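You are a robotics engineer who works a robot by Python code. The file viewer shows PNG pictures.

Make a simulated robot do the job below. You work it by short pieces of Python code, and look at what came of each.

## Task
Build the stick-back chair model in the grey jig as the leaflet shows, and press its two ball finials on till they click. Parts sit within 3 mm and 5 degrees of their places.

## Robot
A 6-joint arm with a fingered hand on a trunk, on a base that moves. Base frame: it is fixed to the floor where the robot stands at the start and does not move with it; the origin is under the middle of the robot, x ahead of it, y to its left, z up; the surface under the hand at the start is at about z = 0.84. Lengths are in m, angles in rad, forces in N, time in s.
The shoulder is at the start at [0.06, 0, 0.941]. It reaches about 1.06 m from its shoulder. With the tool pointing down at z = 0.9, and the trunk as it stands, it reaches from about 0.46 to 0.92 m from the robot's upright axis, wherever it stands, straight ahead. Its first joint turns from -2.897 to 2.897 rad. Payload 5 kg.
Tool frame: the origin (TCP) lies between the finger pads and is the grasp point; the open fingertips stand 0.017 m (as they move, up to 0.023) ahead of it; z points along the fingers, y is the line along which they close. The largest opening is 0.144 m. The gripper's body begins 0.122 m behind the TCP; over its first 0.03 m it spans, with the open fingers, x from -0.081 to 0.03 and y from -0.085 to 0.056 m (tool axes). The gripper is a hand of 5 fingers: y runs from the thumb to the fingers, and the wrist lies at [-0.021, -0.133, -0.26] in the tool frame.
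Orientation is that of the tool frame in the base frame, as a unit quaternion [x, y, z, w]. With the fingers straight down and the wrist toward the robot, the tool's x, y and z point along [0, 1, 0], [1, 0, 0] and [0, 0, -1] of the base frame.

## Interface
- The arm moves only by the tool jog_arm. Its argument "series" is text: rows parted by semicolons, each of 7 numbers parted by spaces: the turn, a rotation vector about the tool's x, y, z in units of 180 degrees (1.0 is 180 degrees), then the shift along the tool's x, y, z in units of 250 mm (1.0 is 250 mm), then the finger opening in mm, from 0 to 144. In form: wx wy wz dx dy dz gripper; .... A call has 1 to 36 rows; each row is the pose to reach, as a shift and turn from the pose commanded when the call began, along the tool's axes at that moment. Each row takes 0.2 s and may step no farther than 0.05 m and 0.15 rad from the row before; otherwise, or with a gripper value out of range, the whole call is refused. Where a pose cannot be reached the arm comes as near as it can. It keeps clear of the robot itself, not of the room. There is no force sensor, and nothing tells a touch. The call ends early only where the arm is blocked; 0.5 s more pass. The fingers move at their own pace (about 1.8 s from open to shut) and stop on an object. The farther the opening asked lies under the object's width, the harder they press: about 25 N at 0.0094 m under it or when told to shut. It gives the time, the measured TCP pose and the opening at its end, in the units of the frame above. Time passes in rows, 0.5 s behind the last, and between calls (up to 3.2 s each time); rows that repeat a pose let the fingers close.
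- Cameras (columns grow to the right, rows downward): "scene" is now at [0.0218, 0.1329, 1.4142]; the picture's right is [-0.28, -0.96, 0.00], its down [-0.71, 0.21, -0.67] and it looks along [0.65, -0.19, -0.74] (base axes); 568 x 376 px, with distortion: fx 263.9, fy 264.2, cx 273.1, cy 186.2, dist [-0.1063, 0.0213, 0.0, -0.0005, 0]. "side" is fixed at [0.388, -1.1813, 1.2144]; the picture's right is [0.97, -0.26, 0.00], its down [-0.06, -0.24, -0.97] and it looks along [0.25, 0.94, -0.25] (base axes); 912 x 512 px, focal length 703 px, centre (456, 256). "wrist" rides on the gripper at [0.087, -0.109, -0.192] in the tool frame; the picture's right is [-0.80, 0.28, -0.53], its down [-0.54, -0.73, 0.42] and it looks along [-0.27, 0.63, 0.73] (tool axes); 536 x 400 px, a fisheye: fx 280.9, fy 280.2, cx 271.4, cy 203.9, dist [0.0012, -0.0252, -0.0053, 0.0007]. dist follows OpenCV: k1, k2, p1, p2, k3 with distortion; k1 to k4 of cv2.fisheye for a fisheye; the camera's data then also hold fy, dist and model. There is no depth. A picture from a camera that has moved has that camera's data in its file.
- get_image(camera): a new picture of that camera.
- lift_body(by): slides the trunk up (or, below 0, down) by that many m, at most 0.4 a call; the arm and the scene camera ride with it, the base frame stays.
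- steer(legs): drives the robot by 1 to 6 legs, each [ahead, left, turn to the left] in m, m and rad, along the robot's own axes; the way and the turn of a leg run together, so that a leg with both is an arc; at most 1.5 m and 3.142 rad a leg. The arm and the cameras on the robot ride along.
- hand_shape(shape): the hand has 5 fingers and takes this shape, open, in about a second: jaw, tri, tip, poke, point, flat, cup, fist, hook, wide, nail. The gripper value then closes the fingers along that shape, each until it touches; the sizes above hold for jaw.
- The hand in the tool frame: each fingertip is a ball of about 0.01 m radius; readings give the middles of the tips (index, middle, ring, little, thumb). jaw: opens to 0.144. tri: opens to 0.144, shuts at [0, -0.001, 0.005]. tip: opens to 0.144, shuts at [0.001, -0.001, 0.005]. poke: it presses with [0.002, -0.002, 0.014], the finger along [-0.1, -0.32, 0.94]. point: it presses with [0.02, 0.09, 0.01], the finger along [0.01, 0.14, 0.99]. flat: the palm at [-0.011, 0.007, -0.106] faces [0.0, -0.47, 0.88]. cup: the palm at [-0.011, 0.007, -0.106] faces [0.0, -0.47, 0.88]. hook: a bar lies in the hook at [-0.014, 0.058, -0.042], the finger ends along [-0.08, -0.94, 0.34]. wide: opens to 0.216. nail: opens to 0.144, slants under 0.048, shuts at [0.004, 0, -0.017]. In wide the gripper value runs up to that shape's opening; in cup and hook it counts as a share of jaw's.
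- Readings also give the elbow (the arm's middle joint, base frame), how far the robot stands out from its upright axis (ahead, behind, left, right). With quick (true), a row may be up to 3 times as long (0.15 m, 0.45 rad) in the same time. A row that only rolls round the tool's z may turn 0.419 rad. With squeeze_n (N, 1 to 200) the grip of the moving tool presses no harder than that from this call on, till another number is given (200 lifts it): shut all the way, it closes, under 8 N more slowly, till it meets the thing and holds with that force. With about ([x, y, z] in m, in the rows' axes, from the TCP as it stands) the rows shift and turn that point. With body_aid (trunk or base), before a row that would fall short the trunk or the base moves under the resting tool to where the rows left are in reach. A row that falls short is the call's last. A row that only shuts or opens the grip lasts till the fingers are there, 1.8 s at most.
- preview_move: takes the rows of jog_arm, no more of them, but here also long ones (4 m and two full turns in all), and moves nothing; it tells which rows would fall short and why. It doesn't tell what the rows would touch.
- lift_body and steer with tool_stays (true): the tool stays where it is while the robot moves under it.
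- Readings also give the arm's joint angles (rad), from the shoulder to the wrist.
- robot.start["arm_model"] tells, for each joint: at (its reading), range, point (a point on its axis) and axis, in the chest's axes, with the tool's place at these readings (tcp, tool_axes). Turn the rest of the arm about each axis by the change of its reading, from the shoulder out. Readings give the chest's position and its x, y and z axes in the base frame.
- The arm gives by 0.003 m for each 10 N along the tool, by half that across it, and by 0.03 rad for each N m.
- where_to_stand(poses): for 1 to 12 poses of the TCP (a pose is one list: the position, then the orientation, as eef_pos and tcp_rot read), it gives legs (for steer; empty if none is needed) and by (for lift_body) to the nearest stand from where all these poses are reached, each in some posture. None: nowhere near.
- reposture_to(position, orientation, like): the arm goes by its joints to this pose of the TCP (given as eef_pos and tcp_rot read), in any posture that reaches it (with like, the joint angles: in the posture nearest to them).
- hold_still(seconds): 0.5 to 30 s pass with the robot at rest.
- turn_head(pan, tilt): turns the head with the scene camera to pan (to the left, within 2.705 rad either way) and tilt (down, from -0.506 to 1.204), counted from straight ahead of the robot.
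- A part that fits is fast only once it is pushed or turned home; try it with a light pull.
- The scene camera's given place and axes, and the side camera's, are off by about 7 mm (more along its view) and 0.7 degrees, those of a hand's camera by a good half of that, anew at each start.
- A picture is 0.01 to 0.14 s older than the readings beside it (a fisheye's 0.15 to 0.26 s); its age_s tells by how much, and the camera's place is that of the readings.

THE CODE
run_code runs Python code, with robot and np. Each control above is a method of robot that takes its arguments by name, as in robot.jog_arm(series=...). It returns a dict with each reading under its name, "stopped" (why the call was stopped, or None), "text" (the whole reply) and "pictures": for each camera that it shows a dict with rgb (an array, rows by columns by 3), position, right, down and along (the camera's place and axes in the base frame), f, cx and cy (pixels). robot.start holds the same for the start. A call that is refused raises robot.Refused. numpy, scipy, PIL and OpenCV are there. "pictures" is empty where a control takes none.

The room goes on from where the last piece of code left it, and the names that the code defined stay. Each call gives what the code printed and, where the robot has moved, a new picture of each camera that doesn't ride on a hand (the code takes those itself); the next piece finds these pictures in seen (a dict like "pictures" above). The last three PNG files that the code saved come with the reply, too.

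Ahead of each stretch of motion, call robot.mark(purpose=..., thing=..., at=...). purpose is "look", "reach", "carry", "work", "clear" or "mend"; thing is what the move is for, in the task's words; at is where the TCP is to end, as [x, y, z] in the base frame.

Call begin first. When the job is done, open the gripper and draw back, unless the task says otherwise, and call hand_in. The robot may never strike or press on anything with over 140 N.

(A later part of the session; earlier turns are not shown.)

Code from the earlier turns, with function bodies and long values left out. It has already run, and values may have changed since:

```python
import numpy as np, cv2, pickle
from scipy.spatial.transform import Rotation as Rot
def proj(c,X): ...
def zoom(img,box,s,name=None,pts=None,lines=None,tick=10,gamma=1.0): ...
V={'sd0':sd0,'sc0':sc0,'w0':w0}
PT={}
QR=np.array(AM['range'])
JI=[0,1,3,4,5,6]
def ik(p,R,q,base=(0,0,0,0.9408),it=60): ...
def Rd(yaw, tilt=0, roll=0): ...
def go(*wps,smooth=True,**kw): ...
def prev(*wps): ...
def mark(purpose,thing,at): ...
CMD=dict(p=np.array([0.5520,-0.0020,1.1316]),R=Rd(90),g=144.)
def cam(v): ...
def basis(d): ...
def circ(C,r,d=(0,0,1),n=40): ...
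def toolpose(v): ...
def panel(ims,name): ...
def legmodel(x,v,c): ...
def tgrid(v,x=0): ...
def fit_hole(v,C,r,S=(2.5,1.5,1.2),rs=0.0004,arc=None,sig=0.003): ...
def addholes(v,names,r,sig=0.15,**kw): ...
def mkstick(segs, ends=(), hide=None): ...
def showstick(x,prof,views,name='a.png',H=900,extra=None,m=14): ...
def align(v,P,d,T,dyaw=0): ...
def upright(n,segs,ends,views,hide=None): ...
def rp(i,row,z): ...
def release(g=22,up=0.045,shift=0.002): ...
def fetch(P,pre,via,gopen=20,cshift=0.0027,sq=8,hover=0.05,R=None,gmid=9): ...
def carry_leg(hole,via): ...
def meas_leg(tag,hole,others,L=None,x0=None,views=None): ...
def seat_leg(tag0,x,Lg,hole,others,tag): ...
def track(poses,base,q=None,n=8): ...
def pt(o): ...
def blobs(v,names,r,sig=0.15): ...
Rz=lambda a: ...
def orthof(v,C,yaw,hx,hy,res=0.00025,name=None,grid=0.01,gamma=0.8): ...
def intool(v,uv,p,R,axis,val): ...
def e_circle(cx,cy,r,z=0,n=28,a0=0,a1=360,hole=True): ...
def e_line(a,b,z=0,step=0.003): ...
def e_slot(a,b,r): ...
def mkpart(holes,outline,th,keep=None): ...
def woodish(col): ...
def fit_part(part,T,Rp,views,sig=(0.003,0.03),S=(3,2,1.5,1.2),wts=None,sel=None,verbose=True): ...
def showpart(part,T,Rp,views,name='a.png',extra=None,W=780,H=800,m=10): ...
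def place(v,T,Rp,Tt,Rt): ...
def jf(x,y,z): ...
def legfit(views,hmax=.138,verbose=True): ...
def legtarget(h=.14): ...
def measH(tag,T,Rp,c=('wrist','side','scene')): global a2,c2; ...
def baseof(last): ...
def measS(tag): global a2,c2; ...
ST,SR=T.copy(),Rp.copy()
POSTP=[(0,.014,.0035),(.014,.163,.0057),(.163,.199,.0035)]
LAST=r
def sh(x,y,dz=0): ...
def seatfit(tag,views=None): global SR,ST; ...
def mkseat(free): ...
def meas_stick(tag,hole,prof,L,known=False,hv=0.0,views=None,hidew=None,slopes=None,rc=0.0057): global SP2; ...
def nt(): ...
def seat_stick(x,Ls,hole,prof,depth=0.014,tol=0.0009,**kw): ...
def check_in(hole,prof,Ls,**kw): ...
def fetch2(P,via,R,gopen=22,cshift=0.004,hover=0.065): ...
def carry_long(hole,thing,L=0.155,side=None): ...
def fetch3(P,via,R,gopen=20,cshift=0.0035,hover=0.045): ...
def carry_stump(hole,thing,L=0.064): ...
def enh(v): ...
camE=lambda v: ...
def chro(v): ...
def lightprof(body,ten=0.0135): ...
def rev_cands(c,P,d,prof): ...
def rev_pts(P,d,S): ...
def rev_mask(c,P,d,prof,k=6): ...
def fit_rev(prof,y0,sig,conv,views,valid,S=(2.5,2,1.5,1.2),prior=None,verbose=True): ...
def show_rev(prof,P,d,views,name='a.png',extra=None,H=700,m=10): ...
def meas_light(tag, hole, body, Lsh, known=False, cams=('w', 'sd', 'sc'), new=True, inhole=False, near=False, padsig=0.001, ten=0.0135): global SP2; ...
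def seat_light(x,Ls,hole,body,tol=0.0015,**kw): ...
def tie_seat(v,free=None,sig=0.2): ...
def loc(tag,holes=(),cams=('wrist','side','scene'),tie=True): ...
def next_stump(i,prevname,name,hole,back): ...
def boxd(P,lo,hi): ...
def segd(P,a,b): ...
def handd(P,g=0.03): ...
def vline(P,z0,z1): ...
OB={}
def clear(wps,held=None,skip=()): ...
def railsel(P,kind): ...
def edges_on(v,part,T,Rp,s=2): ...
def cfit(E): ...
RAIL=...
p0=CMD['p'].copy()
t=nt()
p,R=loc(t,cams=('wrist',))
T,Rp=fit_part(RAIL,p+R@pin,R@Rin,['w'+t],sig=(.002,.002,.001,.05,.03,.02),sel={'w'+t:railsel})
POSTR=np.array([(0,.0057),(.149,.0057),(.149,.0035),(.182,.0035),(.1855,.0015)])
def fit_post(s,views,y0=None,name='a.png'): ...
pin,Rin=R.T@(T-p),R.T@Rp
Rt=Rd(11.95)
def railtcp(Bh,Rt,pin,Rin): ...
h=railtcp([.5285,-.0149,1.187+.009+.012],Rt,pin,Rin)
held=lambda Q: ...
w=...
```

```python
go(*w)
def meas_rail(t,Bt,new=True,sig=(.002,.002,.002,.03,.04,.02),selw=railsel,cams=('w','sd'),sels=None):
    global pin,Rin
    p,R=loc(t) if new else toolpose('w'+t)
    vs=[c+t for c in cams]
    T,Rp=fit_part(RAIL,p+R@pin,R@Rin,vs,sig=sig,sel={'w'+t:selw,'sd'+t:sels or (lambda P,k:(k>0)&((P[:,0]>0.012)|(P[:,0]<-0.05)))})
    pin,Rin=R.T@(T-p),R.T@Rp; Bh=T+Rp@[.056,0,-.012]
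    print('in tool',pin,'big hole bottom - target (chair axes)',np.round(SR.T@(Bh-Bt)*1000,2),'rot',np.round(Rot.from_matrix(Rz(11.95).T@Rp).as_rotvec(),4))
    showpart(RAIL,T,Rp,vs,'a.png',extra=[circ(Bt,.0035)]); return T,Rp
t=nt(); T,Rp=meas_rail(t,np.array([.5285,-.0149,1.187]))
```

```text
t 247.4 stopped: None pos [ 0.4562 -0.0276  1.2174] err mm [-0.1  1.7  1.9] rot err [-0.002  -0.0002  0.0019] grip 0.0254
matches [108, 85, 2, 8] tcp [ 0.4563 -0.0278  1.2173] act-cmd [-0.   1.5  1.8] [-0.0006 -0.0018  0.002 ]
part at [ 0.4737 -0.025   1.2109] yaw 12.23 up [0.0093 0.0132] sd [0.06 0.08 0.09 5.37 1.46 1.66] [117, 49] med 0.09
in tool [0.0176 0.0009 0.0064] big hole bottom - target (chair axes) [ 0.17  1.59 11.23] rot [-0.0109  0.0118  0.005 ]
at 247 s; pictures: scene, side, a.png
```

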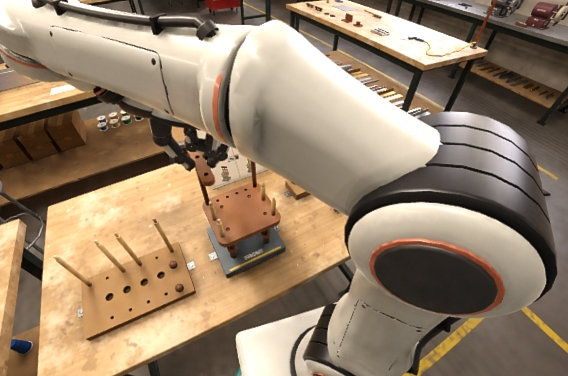

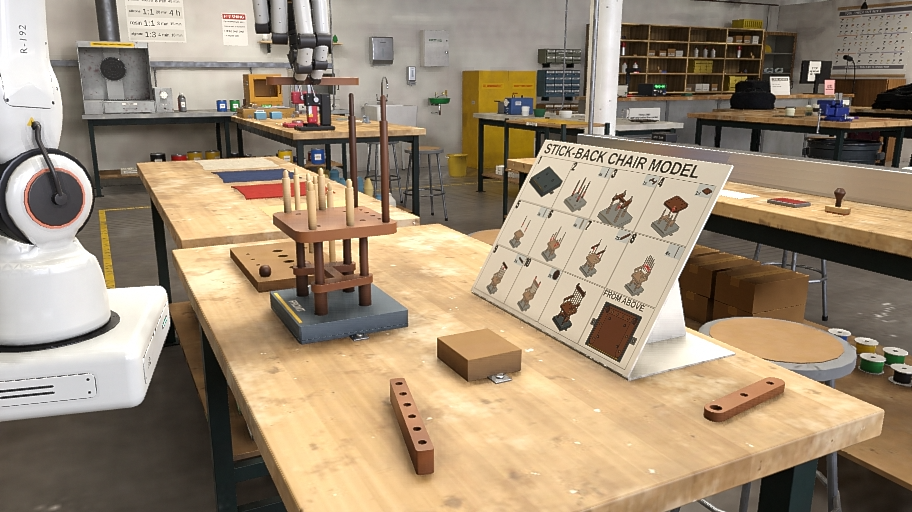

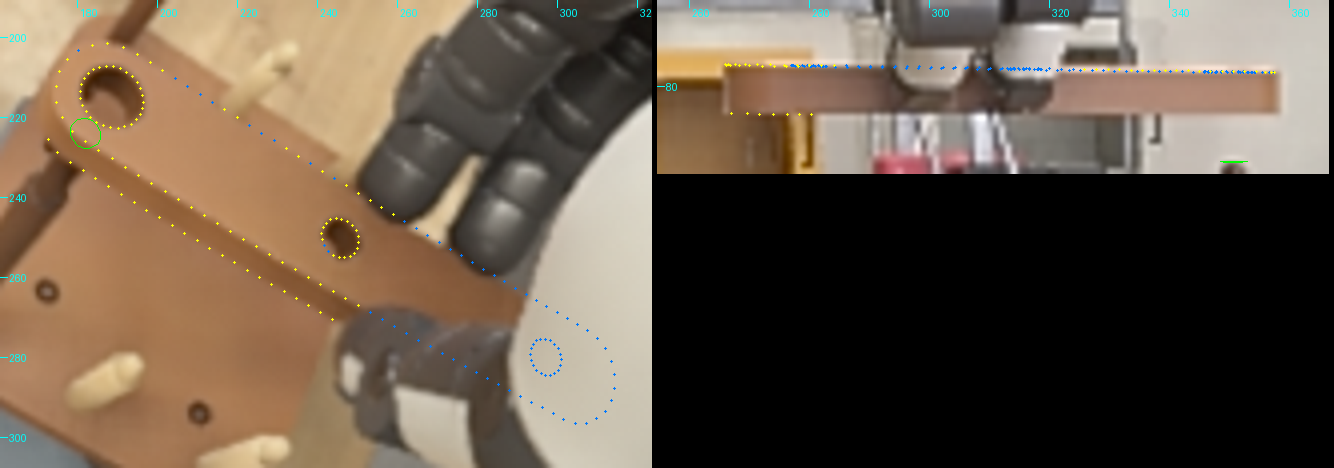

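```python
Rg=Rz(11.95)
def rail_to(t,T,Rp,Bt,f=0.8,fr=0.7):
    # Bt: where the lower mouth of the big hole is to be
    Rc=Rot.from_rotvec(Rot.from_matrix(Rg@Rp.T).as_rotvec()*fr).as_matrix(); Rn_=Rc@Rp; Bh=T+Rp@[.056,0,-.012]
    Bq=np.r_[Bh[:2]+(np.asarray(Bt)[:2]-Bh[:2])*f,Bt[2]]
    return place('w'+t,T,Rp,Bq-Rn_@[.056,0,-.012],Rn_)
Bs=np.array([.5284,-.0147,1.1506])
pn,Rn=rail_to(t,T,Rp,Bs+[0,0,0.003])
go((np.r_[pn[:2],CMD['p'][2]-0.008],Rn,None,0.004,2),(pn+[0,0,0.005],None,None,0.008),(pn,None,None,0.004),smooth=False)
t=nt(); T,Rp=meas_rail(t,Bs)
```

```text
t 249.8 stopped: None pos [ 0.4563 -0.0296  1.1722] err mm [0.1 0.7 1.9] rot err [-0.003   0.0052  0.0013] grip 0.0246
matches [101, 84, 3, 7] tcp [ 0.4554 -0.0309  1.1713] act-cmd [-0.8 -0.6  1.1] [-0.0037  0.004   0.0002]
part at [ 0.4726 -0.0282  1.1649] yaw 13.22 up [-0.0132  0.0232] sd [0.06 0.07 0.07 5.01 1.85 1.78] [110, 62] med 0.19
in tool [0.0173 0.0008 0.0065] big hole bottom - target (chair axes) [-1.33 -0.68  2.69] rot [-0.0256 -0.0079  0.022 ]
at 250 s; pictures: scene, side, a.png
```

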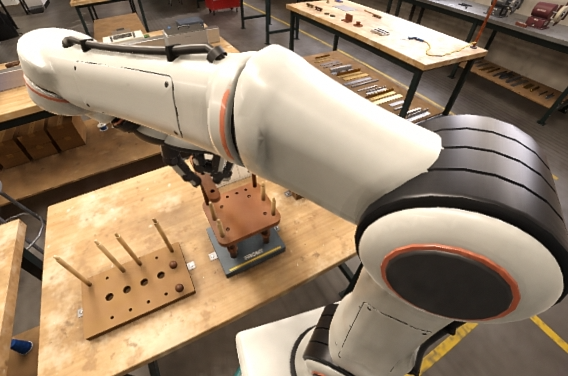

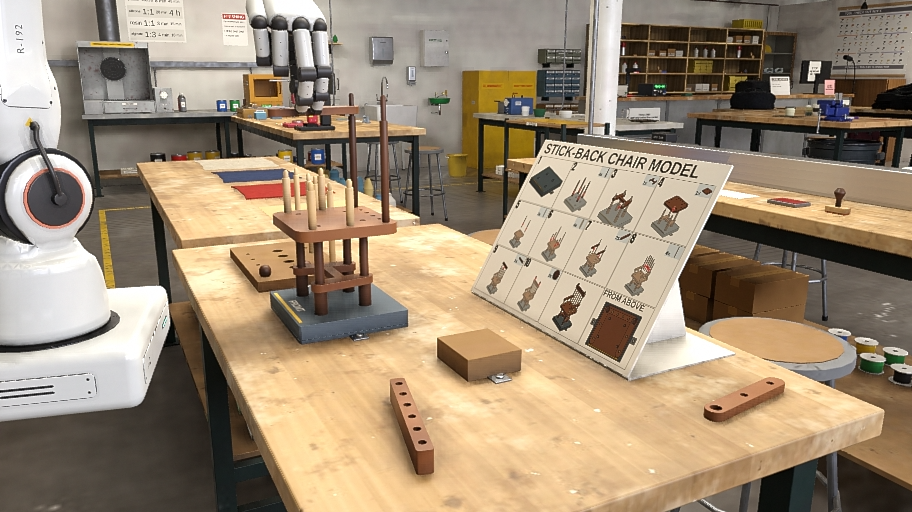

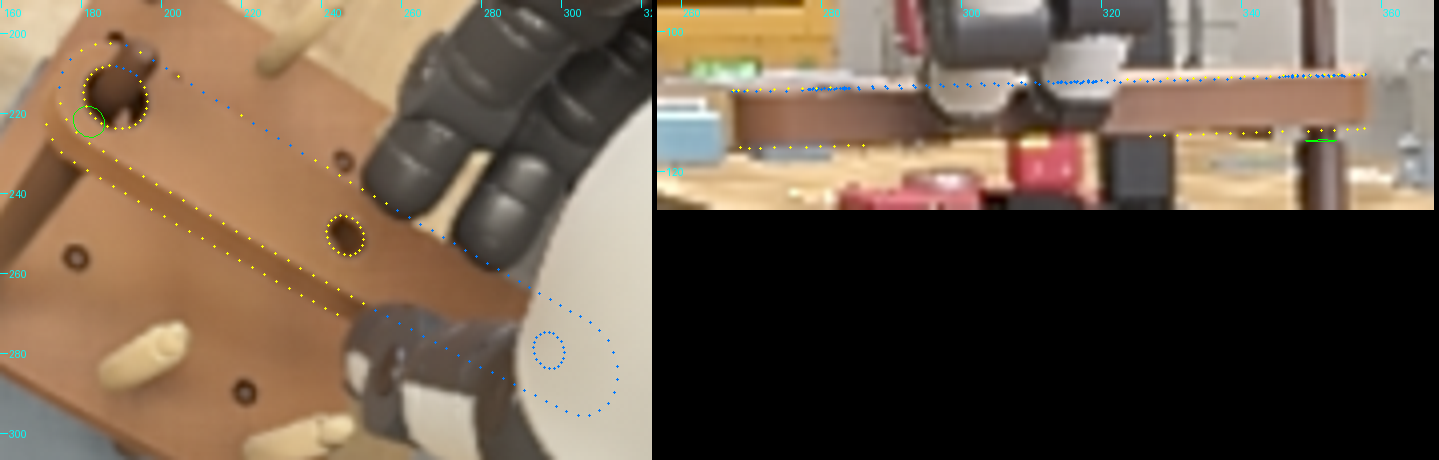

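```python
tp=str(int(t)-1)
panel([zoom(V['w'+k]['rgb'],(160,190,260,270),7,tick=10,gamma=.8) for k in (tp,t)],'b.png')
def selw2(P,k): return (P[:,0]>-0.012)&~((k==0)&(P[:,0]>.04)&((P[:,0]-.056)*.3+P[:,1]<0.001))
B=sh(.063,.07); conv=lambda y:(B+np.r_[y[2:4],y[4]],np.r_[y[:2],1.])
y,sc=fit_rev(POSTR,[.002,-.004,-.0004,-.0002,0],[.02,.02,.0004,.0004,.001],conv,['w'+t,'sd'+t],lambda v,h,uv:(h>0.002)&((h<0.13) if v[0]=='w' else ((h<.147)|(h>.168))),S=(2,1.5,1.2))
P,d=conv(y); print(y,'shoulder',P+.149*d); show_rev(POSTR,P,d,['w'+t,'sd'+t],'c.png')
for k in (tp,t):
    p,R=toolpose('w'+k)
    T_,R_=fit_part(RAIL,p+R@[.0176,.0009,.0064],R@np.diag([1,-1,-1.]),['w'+k],sig=(.002,.002,.0004,.02,.01,.02),sel={'w'+k:lambda P,k:(P[:,0]>-0.012)&~((k==0)&(P[:,0]>.04))})
    print(k,R.T@(T_-p),R.T@(T_+R_@[.056,0,-.012]-p),np.round(Rot.from_matrix(np.diag([1,-1,-1.])@R.T@R_).as_rotvec(),4),'hole-shoulder',np.round(SR.T@(T_+R_@[.056,0,-.012]-P-.149*d)*1000,2))
```

```text
sd [0.69 3.66 0.07 0.31 0.12] [157, 234] med 0.13
[ 0.0016 -0.0031 -0.0004 -0.0007 -0.0003] shoulder [ 0.5283 -0.0151  1.1504]
part at [ 0.4738 -0.0249  1.2111] yaw 12.47 up [-0.0003  0.0153] sd [0.11 0.2  0.34 7.2  8.84 4.97] [89] med 0.11
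82 [0.0177 0.0008 0.0062] [0.0736 0.0006 0.0185] [-0.014   0.0046  0.007 ] hole-shoulder [ 0.52  2.05 48.57]
part at [ 0.4725 -0.028   1.1652] yaw 13.11 up [-0.0007  0.0022] sd [0.11 0.21 0.36 7.08 9.24 4.9 ] [86] med 0.09
83 [0.0173 0.0007 0.0062] [ 0.0732 -0.0005  0.0184] [-0.0071  0.0035  0.0236] hole-shoulder [-1.27 -0.03  2.82]
at 250 s; pictures: b.png, c.png
```

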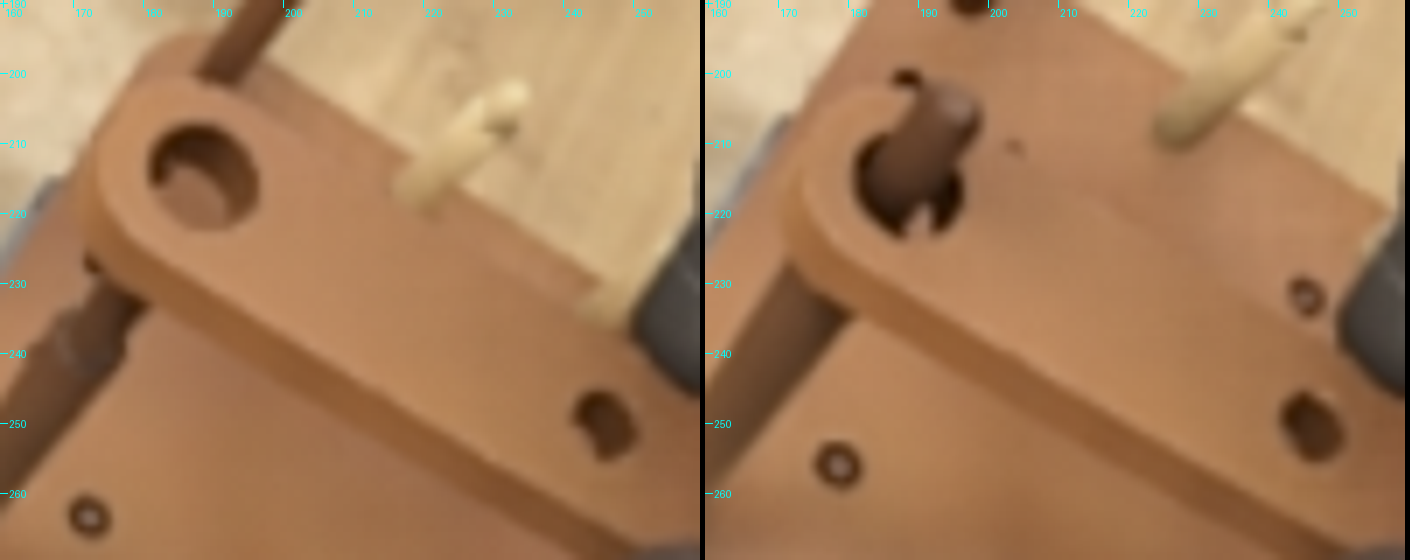

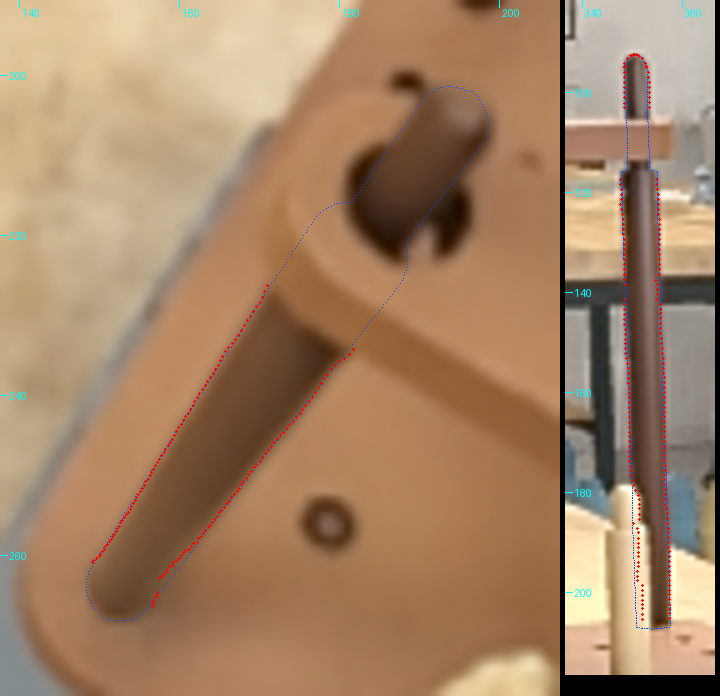

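```python
Bs=np.array([.52835,-.0149,1.1505])
pn,Rn=rail_to(t,T,Rp,Bs+[0,0,0.002],f=0.75,fr=0.6)
go((pn,Rn,None,0.004,2),smooth=False)
selb=lambda P,k:(P[:,0]>-0.012)&~((k==0)&(P[:,0]>.04)&(P[:,1]<0.002))
t=nt(); T,Rp=meas_rail(t,Bs,selw=selb,sig=(.002,.002,.001,.015,.02,.02))
```

```text
t 250.7 stopped: None pos [ 0.4563 -0.0278  1.1711] err mm [-0.7  1.3  1.3] rot err [-0.0015  0.0031 -0.0013] grip 0.0246
matches [102, 89, 4, 7] tcp [ 0.4563 -0.0298  1.1696] act-cmd [-0.7 -0.8 -0.2] [-0.0009  0.001  -0.0041]
part at [ 0.4734 -0.0273  1.163 ] yaw 12.34 up [-0.0115  0.0079] sd [0.08 0.08 0.07 4.95 1.73 1.86] [100, 64] med 0.21
in tool [0.0172 0.0009 0.0066] big hole bottom - target (chair axes) [-0.27 -0.53  1.07] rot [-0.0102 -0.0096  0.0067]
at 251 s; pictures: scene, side, a.png
```

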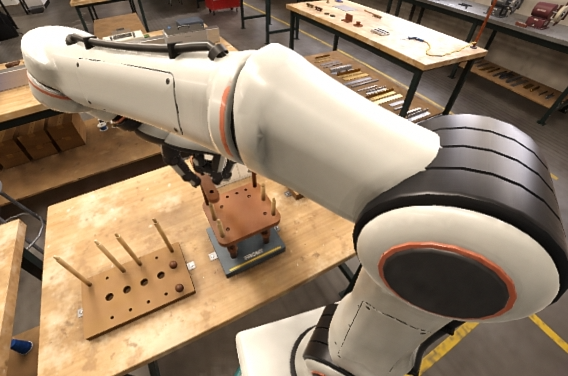

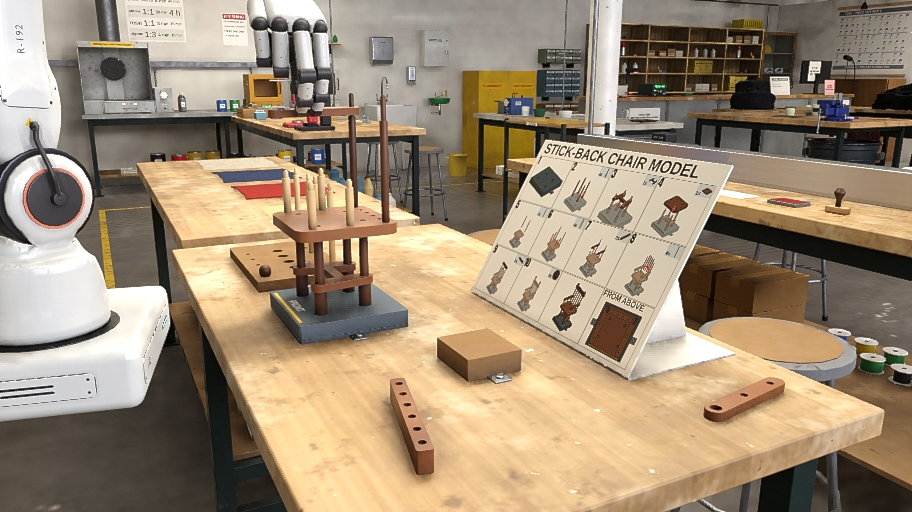

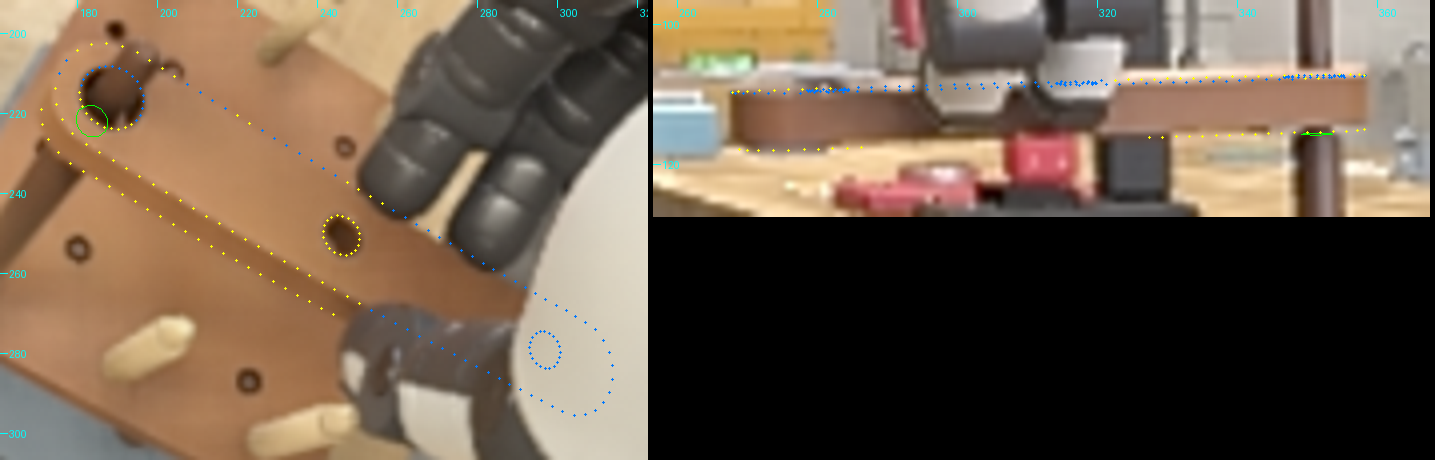

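```python
go((CMD['p']+SR@[0.0001,0.0003,-0.003],None,None,0.002),(CMD['p']+SR@[0.0001,0.0003,-0.007],None,None,0.002),smooth=False)
selc=lambda P,k:(P[:,0]>-0.012)&~((k==0)&(P[:,0]>.04))
t=nt(); T,Rp=meas_rail(t,Bs,selw=selc,sig=(.002,.002,.001,.015,.04,.02))
```

```text
t 251.8 stopped: None pos [ 0.4572 -0.0272  1.1634] err mm [0.2 1.5 0.6] rot err [-0.0015  0.0031 -0.0035] grip 0.0237
matches [103, 84, 5, 7] tcp [ 0.4572 -0.0287  1.1637] act-cmd [0.2 0.1 0.9] [-0.0021  0.0005 -0.0036]
part at [ 0.4746 -0.0263  1.157 ] yaw 11.62 up [-0.0031  0.0073] sd [0.09 0.08 0.07 4.92 1.64 1.98] [82, 63] med 0.13
in tool [0.0174 0.0011 0.0067] big hole bottom - target (chair axes) [ 1.03 -0.47 -5.38] rot [-0.0078 -0.0016 -0.0058]
at 252 s; pictures: scene, side, a.png
```

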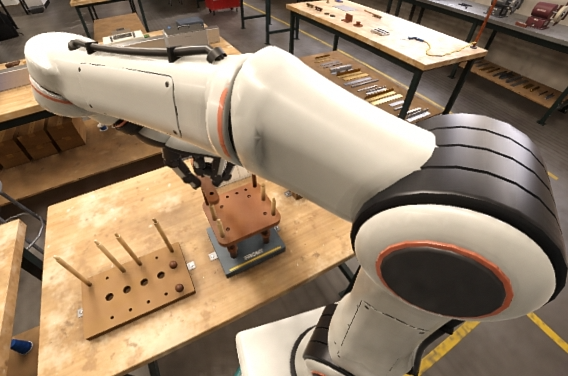

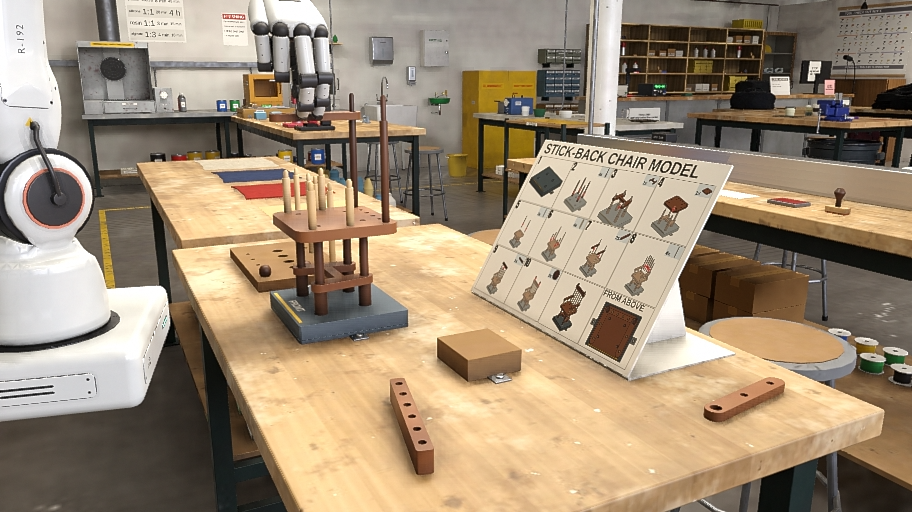

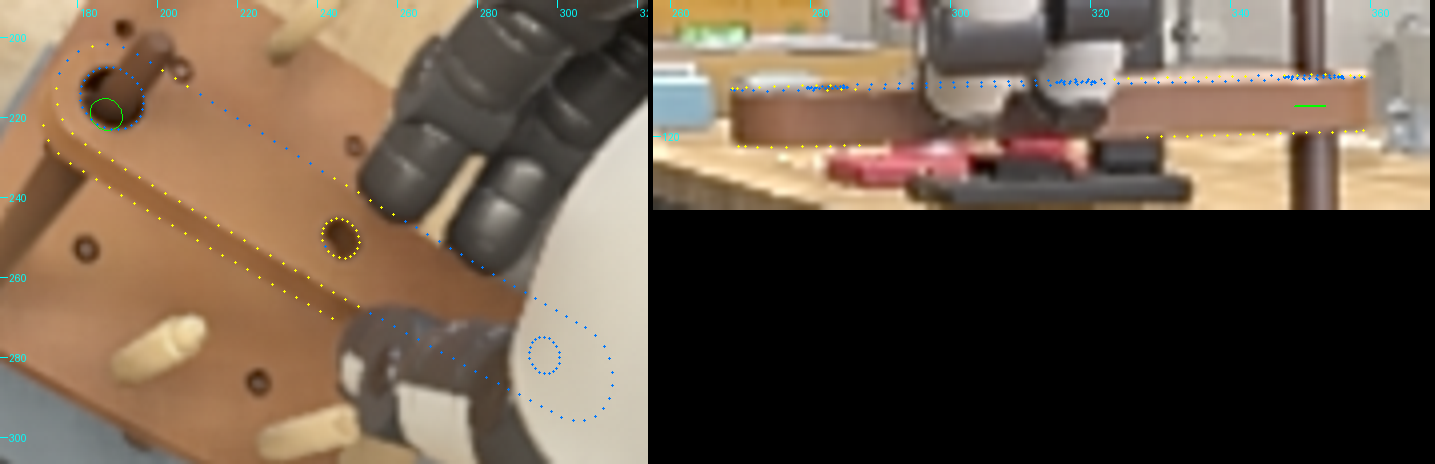

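```python
Bq=sh(.063,.07,.055+.014+.003)+[-.0002,-.0003,0]
pn,Rn=rail_to(t,T,Rp,Bq,f=0.8,fr=0.5)
go((np.r_[pn[:2],CMD['p'][2]-0.006],Rn,None,0.004,2),(pn+[0,0,0.006],None,None,0.009),(pn,None,None,0.004),smooth=False)
t=nt(); T,Rp=meas_rail(t,Bq,selw=selc,sig=(.002,.002,.001,.015,.04,.02))
for x_ in (0,-.056): print(np.round(SR.T@(T+Rp@[x_,0,-.012]-sh(.007+x_,.07,.069))*1000,2))
zoom(V['sd'+t]['rgb'],(262,140,372,220),10,'b.png',tick=10,pts=proj(cam('sd'+t),np.array([T+Rp@[x_,0,-.012] for x_ in (0,-.056)]+[sh(.007+x_,.07,.069) for x_ in (0,-.056)])))
```

```text
t 254.5 stopped: None pos [ 0.4582 -0.0277  1.0932] err mm [1.9 0.6 1.7] rot err [-0.0052  0.0015 -0.0064] grip 0.0237
matches [90, 76, 1, 3] tcp [ 0.458  -0.029   1.0909] act-cmd [ 1.8 -0.7 -0.6] [-0.0053 -0.0015 -0.006 ]
part at [ 0.4756 -0.0263  1.0848] yaw 11.83 up [-0.0062  0.0125] sd [0.09 0.09 0.09 5.96 2.01 2.1 ] [81, 63] med 0.26
in tool [0.0177 0.0008 0.0061] big hole bottom - target (chair axes) [ 1.87 -1.13 -0.67] rot [-0.0136 -0.0035 -0.0022]
[ 1.61 -1.26  2.04]
[ 1.61 -1.13  1.76]
at 255 s; pictures: scene, side, a.png, b.png
```

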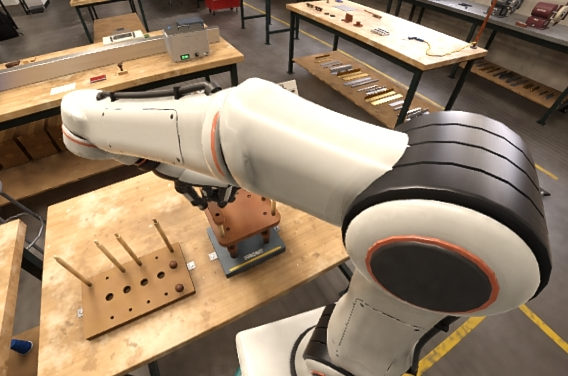

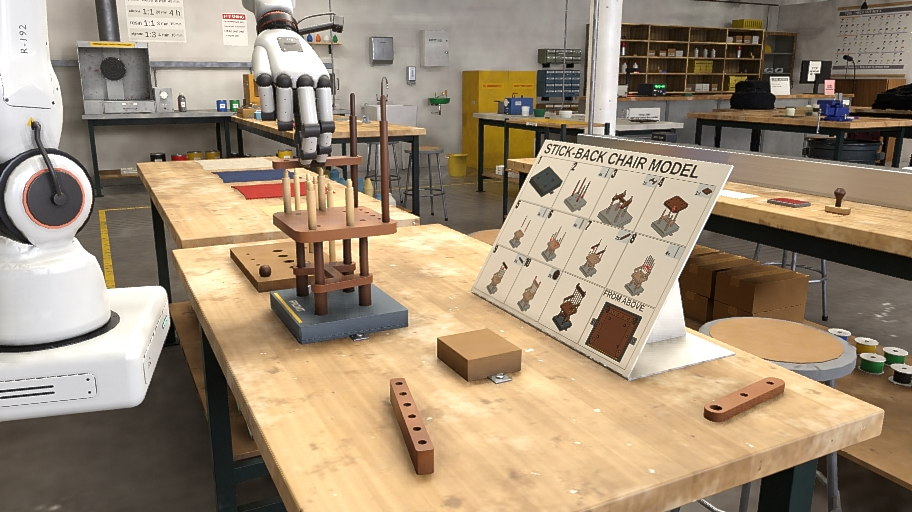

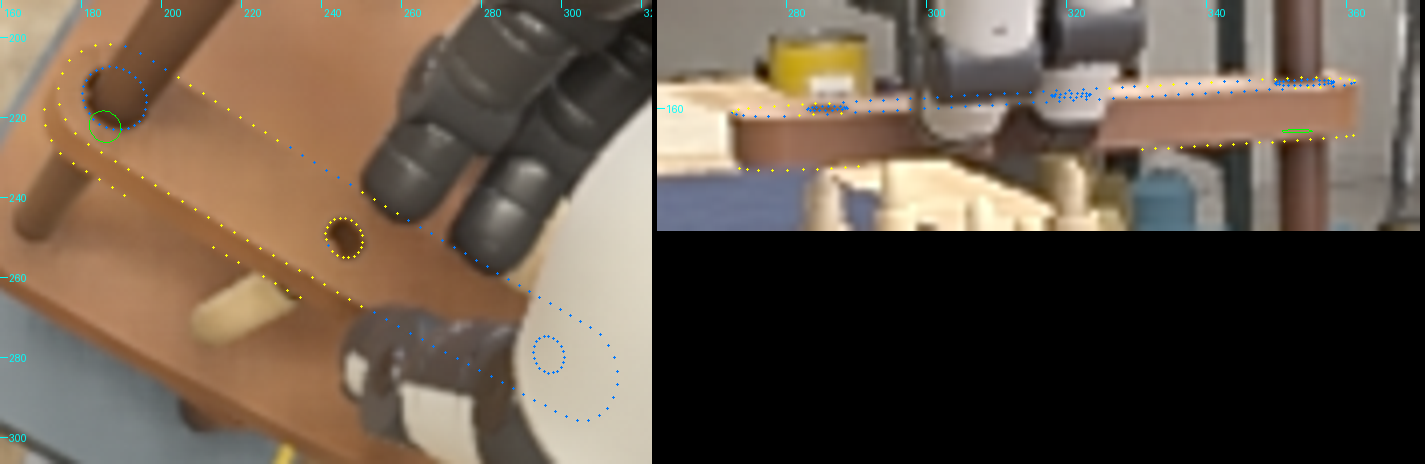

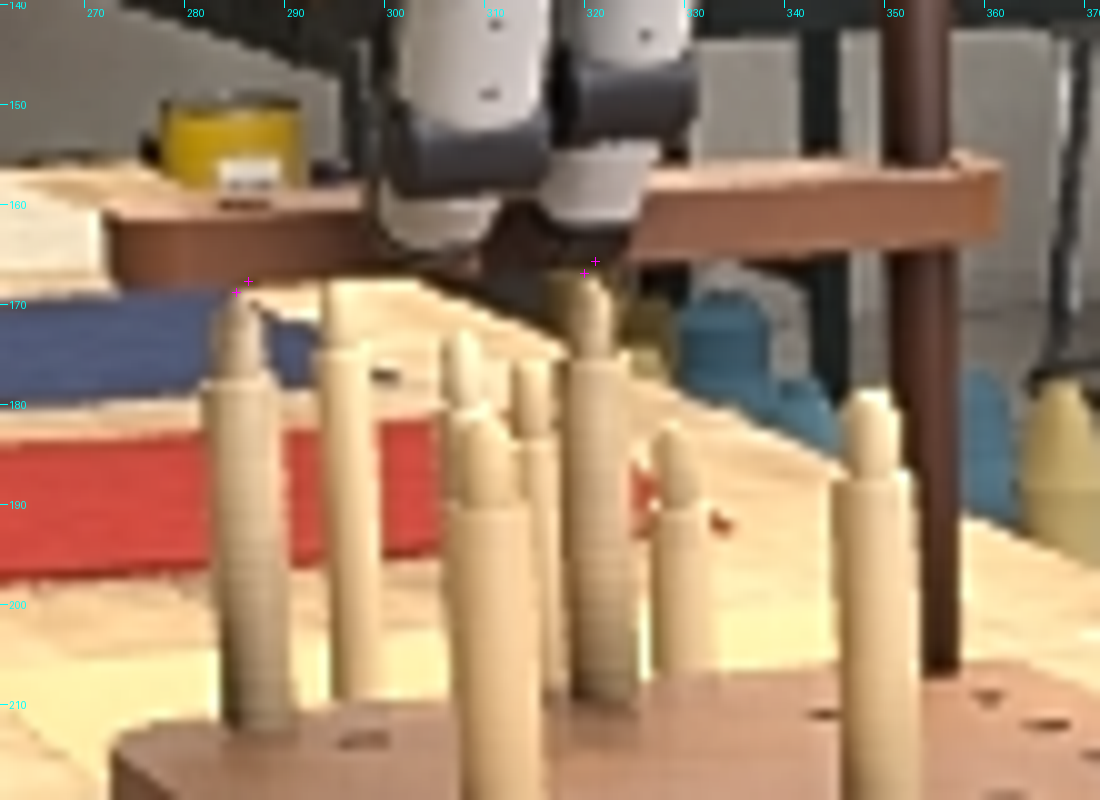

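```python
q=CMD['p']+SR@[-.0012,.0009,0]
go((q,None,None,0.004,2),(q+[0,0,-0.006],None,None,0.003),(q+[0,0,-0.0155],None,None,0.004),smooth=False)
Bq=sh(.063,.07,.055)
t=nt(); T,Rp=meas_rail(t,Bq,selw=selc,sig=(.002,.002,.002,.015,.04,.02))
for x_ in (0,-.056): print(np.round(SR.T@(T+Rp@[x_,0,-.012]-sh(.007+x_,.07,.055))*1000,2))
zoom(V['sd'+t]['rgb'],(262,140,372,220),10,'b.png',tick=10)
```

```text
t 256.3 stopped: None pos [ 0.4543 -0.0279  1.079 ] err mm [-0.6 -0.2  3. ] rot err [-0.0032  0.0017 -0.0064] grip 0.0237
matches [84, 71, 1, 2] tcp [ 0.4545 -0.0286  1.0764] act-cmd [-0.4 -0.9  0.5] [-0.006  -0.0012 -0.0066]
part at [ 0.4721 -0.0261  1.0699] yaw 12.21 up [-0.0249  0.0111] sd [0.09 0.08 0.09 6.05 1.72 2.03] [83, 54] med 0.19
in tool [0.0178 0.0009 0.0066] big hole bottom - target (chair axes) [-1.54 -0.07  2.42] rot [-0.0161 -0.022   0.0043]
[-1.53 -0.32  1.1 ]
[-1.51 -0.56 -0.22]
at 256 s; pictures: scene, side, a.png, b.png
```

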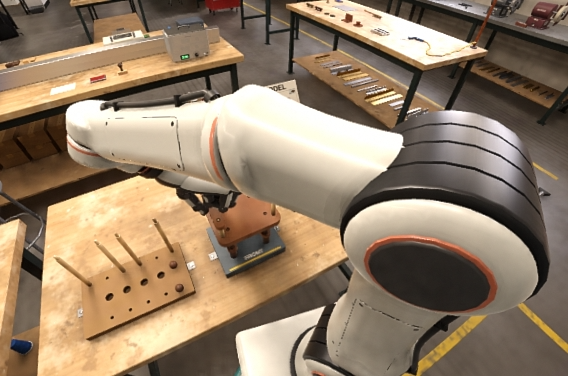

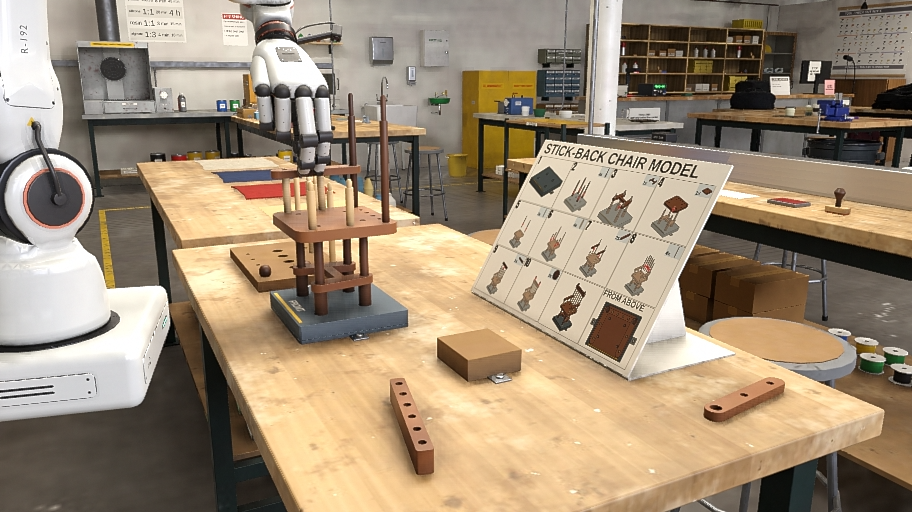

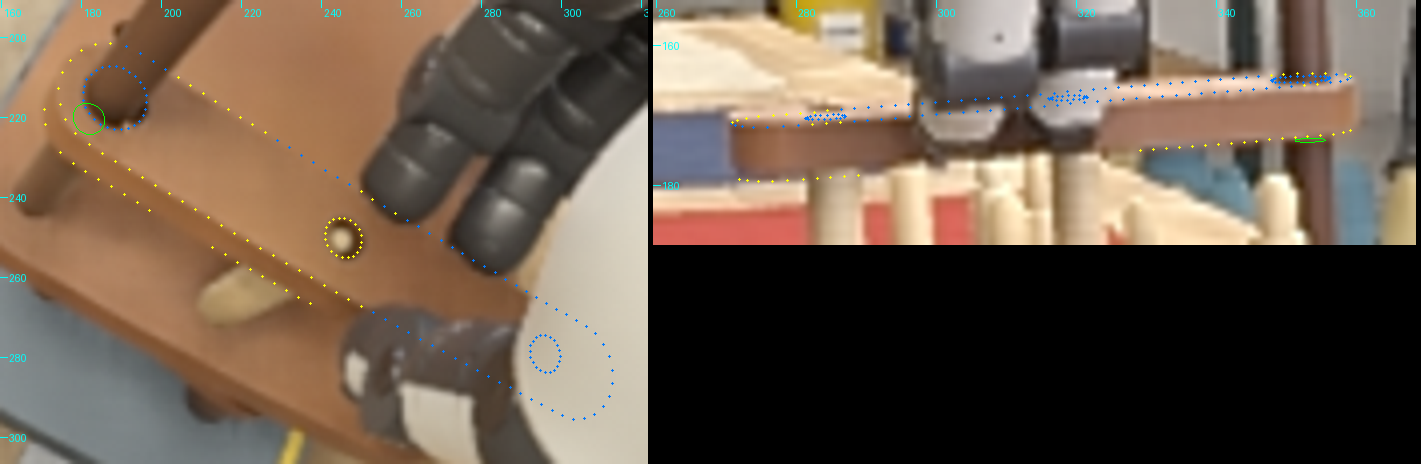

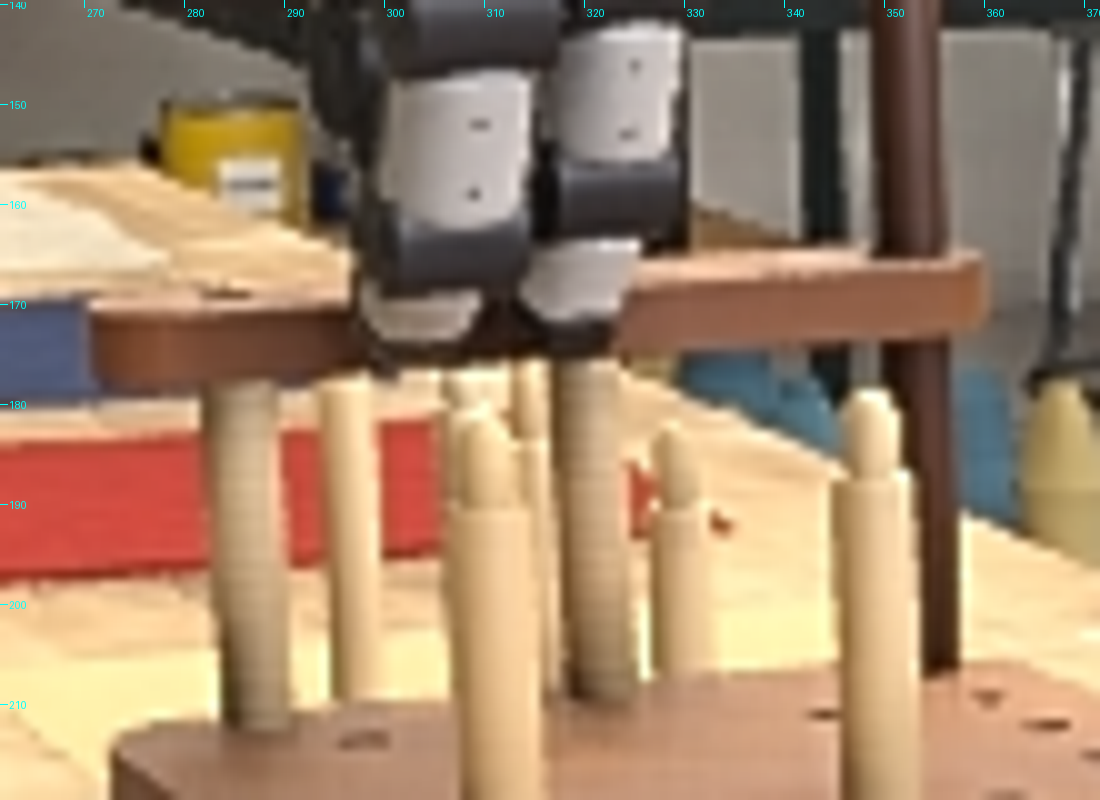

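```python
p0=CMD['p']+SR@[.0008,0,-.0007]
mark('clear','arm rail',p0+[0,0,0.05])
go((p0,None,26,0.01,2),(p0,None,36,0.01,2),(p0+[0,0,0.05]+SR@[-.005,0,0],None,38,0.015))
t=nt(); p,R=loc(t)
T,Rp=fit_part(RAIL,sh(.007,.07,.067),Rg,['w'+t,'sd'+t],sig=(.002,.002,.002,.015,.02,.02),sel={'w'+t:lambda P,k:(P[:,0]>-0.03)&~((k==0)),'sd'+t:lambda P,k:k>0})
print(np.round(SR.T@(T-sh(.007,.07,.067))*1000,2)); showpart(RAIL,T,Rp,['w'+t,'sd'+t],'a.png')
zoom(V['sd'+t]['rgb'],(262,80,402,230),7,'b.png',tick=10)
```

```text
t 259.5 stopped: None pos [ 0.4504 -0.0287  1.1261] err mm [-0.4 -0.1  0.8] rot err [-0.003  -0.0003 -0.0065] grip 0.0355
matches [98, 78, 1, 7] tcp [ 0.4508 -0.0292  1.1244] act-cmd [-0.  -0.6 -0.9] [-0.0051 -0.0023 -0.0062]
part at [ 0.4733 -0.0249  1.0691] yaw 12.07 up [-0.0116  0.0166] sd [0.22 0.08 0.07 5.74 1.72 1.92] [63, 86] med 0.17
[-0.33  0.78  0.27]
at 260 s; pictures: scene, side, a.png, b.png
```

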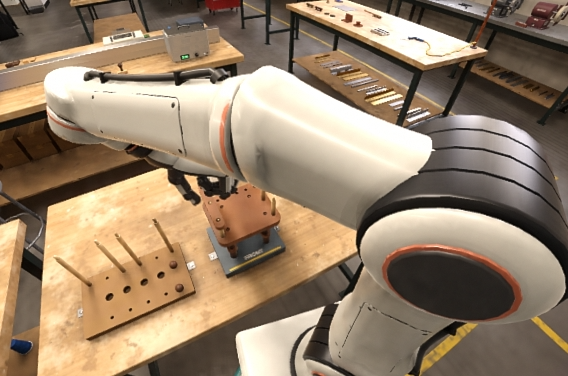

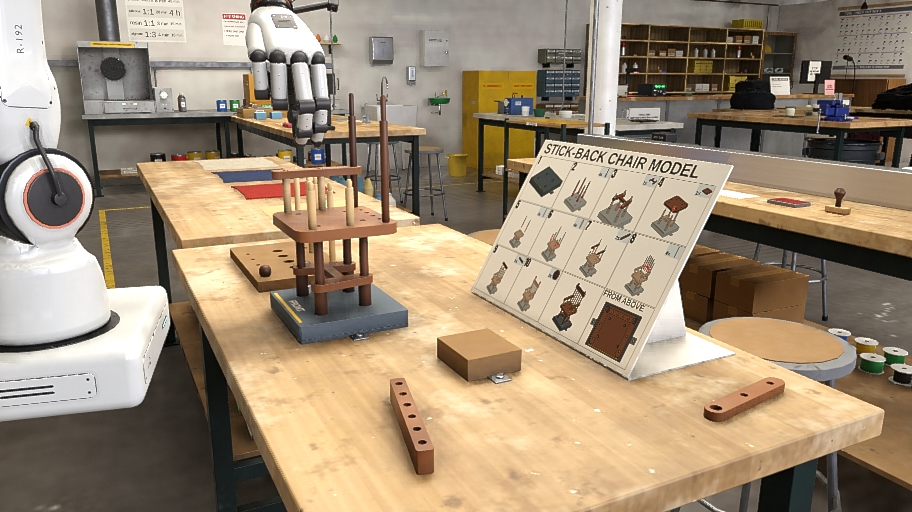

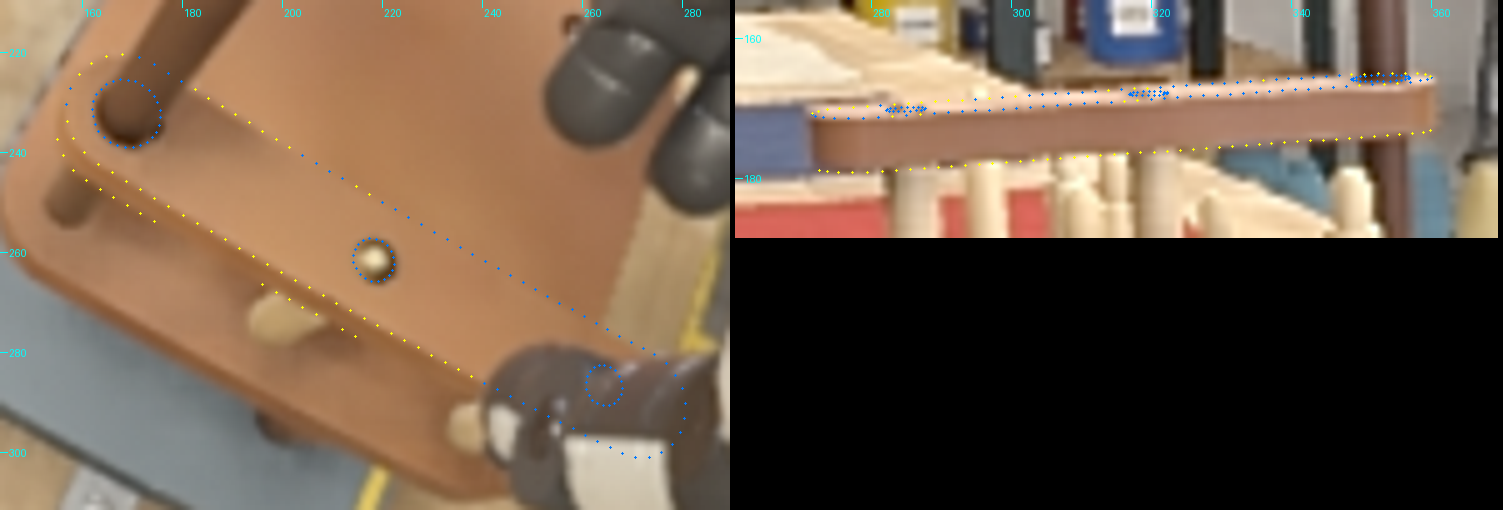

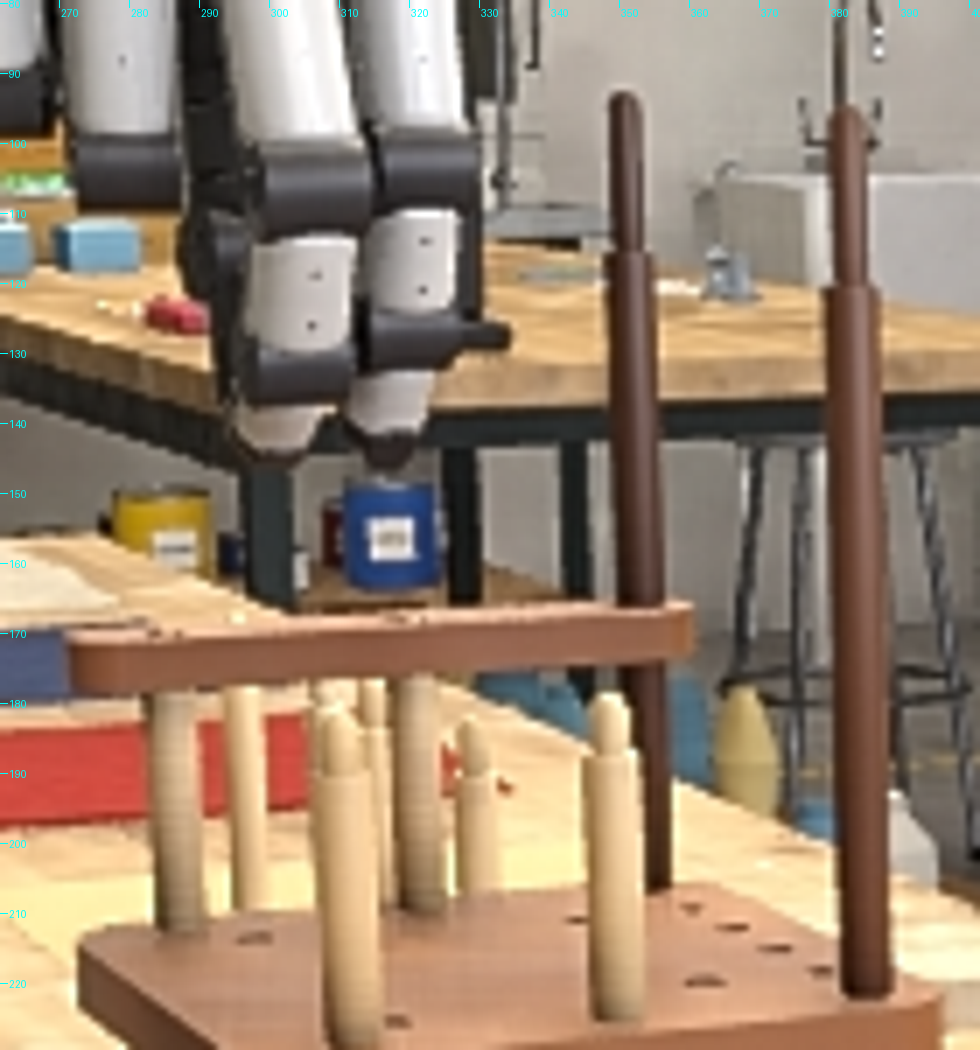

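```python
OB['railL']=np.array([sh(x_,.07,.062) for x_ in np.linspace(-.07,.075,15)])
print(LAST['text'])
B2,M2,F2=PT['a2B'],PT['a2M'],PT['a2F']; y2=np.degrees(np.arctan2(*(F2-B2)[[1,0]])); print(y2)
qn=np.array(LAST['joint_angles'] if 'joint_angles' in LAST else [v for k,v in LAST.items() if 'joint' in k][0]); print(qn,QR)
G2=np.r_[(M2+(F2-M2)/.056*.039)[:2],.8565]
for s in (.3,.35,.4,.45,.5,.55,.6):
    for zc in (1.0,1.07):
        b=(.205*s,-.979*s,0,zc); o=[]
        q,e,sv=ik(G2,Rd(y2,0,-2.5),qn,b); o+=[round(e,4),round(sv,3),np.round(q[JI],2)]
        best=9
        for q0 in [qn,q,q+[0,0,0,0,0,0,2.5],q-[0,0,0,0,0,0,2.5],q+[0,0,0,0,1.5,0,0],q-[0,0,0,0,1.5,0,0]]:
            q2,e,sv=ik(np.r_[(M2+(F2-M2)*.3)[:2],.8565],Rd(y2+180,0,-2.5),np.clip(q0,QR[:,0],QR[:,1]),b,it=150); best=min(best,e)
        print(s,zc,o,'flipped err',round(best,4))
```

```text
time: 259.5
eef_pos: [0.4504, -0.0287, 1.1261]
tcp_rot: [0.996, 0.094, 0.0, -0.012]
grip_width: 0.0355
shape: tri
fingertips: [[0.0123, 0.0289, 0.0052], [-0.0114, 0.0276, 0.0058], [-0.0362, -0.0102, -0.0789], [-0.0506, -0.0122, -0.0882], [0.0, -0.0302, 0.0046]]
joint angles: [-0.764, -0.08, 0.0, 1.836, -1.267, 2.15, 1.408]
elbow: [0.1086, -0.1944, 1.4265]
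joints allow a turn about the tool's z of: [2.269, -3.665]
trunk travel left (down, up): [-0.48, 0.11]
robot x, y, heading: [0.0426, -0.2016, -0.0]
stands out: [0.49, 0.319, 0.348, 0.319]
chest position: [0.0422, -0.1998, 1.0699]
chest axes: [[1.0, 0.0, -0.0003], [0.0, 1.0, -0.001], [0.0003, 0.001, 1.0]]
head pan, tilt: [-0.281, 0.834]
21.189747287337383
[-0.764 -0.08   0.     1.836 -1.267  2.15   1.408] [[-2.8623  2.8623]
 [-1.4661  2.0595]
 [ 0.      0.    ]
 [ 0.0349  2.5656]
 [-2.8623  2.8623]
 [-2.8623  2.8623]
 [-3.002   3.002 ]]
0.3 1.0 [np.float64(0.0015), np.float64(0.0), array([ 0.13,  1.32,  0.21, -1.07,  1.55,  0.69])] flipped err 0.1498
0.3 1.07 [np.float64(0.0), np.float64(0.023), array([ 0.13,  1.29,  0.43, -1.04,  1.35,  0.89])] flipped err 0.1513
0.35 1.0 [np.float64(0.0), np.float64(0.035), array([ 0.06,  1.12,  0.57, -1.08,  1.43,  0.89])] flipped err 0.1331
0.35 1.07 [np.float64(0.0), np.float64(0.044), array([ 0.06,  1.16,  0.66, -1.07,  1.3 ,  1.03])] flipped err 0.1288
0.4 1.0 [np.float64(0.0), np.float64(0.048), array([-0.  ,  1.04,  0.71, -1.1 ,  1.42,  0.99])] flipped err 0.1141
0.4 1.07 [np.float64(0.0), np.float64(0.054), array([-0.  ,  1.1 ,  0.78, -1.09,  1.3 ,  1.13])] flipped err 0.1073
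0.45 1.0 [np.float64(0.0), np.float64(0.054), array([-0.07,  1.  ,  0.79, -1.12,  1.44,  1.07])] flipped err 0.0928
0.45 1.07 [np.float64(0.0), np.float64(0.059), array([-0.07,  1.06,  0.85, -1.11,  1.32,  1.2 ])] flipped err 0.0878
0.5 1.0 [np.float64(0.0), np.float64(0.057), array([-0.14,  0.97,  0.84, -1.14,  1.48,  1.12])] flipped err 0.0782
0.5 1.07 [np.float64(0.0), np.float64(0.062), array([-0.14,  1.03,  0.89, -1.13,  1.36,  1.25])] flipped err 0.0731
0.55 1.0 [np.float64(0.0), np.float64(0.058), array([-0.21,  0.96,  0.85, -1.16,  1.53,  1.16])] flipped err 0.0584
0.55 1.07 [np.float64(0.0), np.float64(0.063), array([-0.21,  1.03,  0.91, -1.14,  1.41,  1.29])] flipped err 0.0582
0.6 1.0 [np.float64(0.0), np.float64(0.056), array([-0.28,  0.97,  0.83, -1.18,  1.59,  1.18])] flipped err 0.0508
0.6 1.07 [np.float64(0.0), np.float64(0.062), array([-0.28,  1.04,  0.89, -1.16,  1.47,  1.31])] flipped err 0.0465
at 260 s; pictures: none, as the robot has not moved
```

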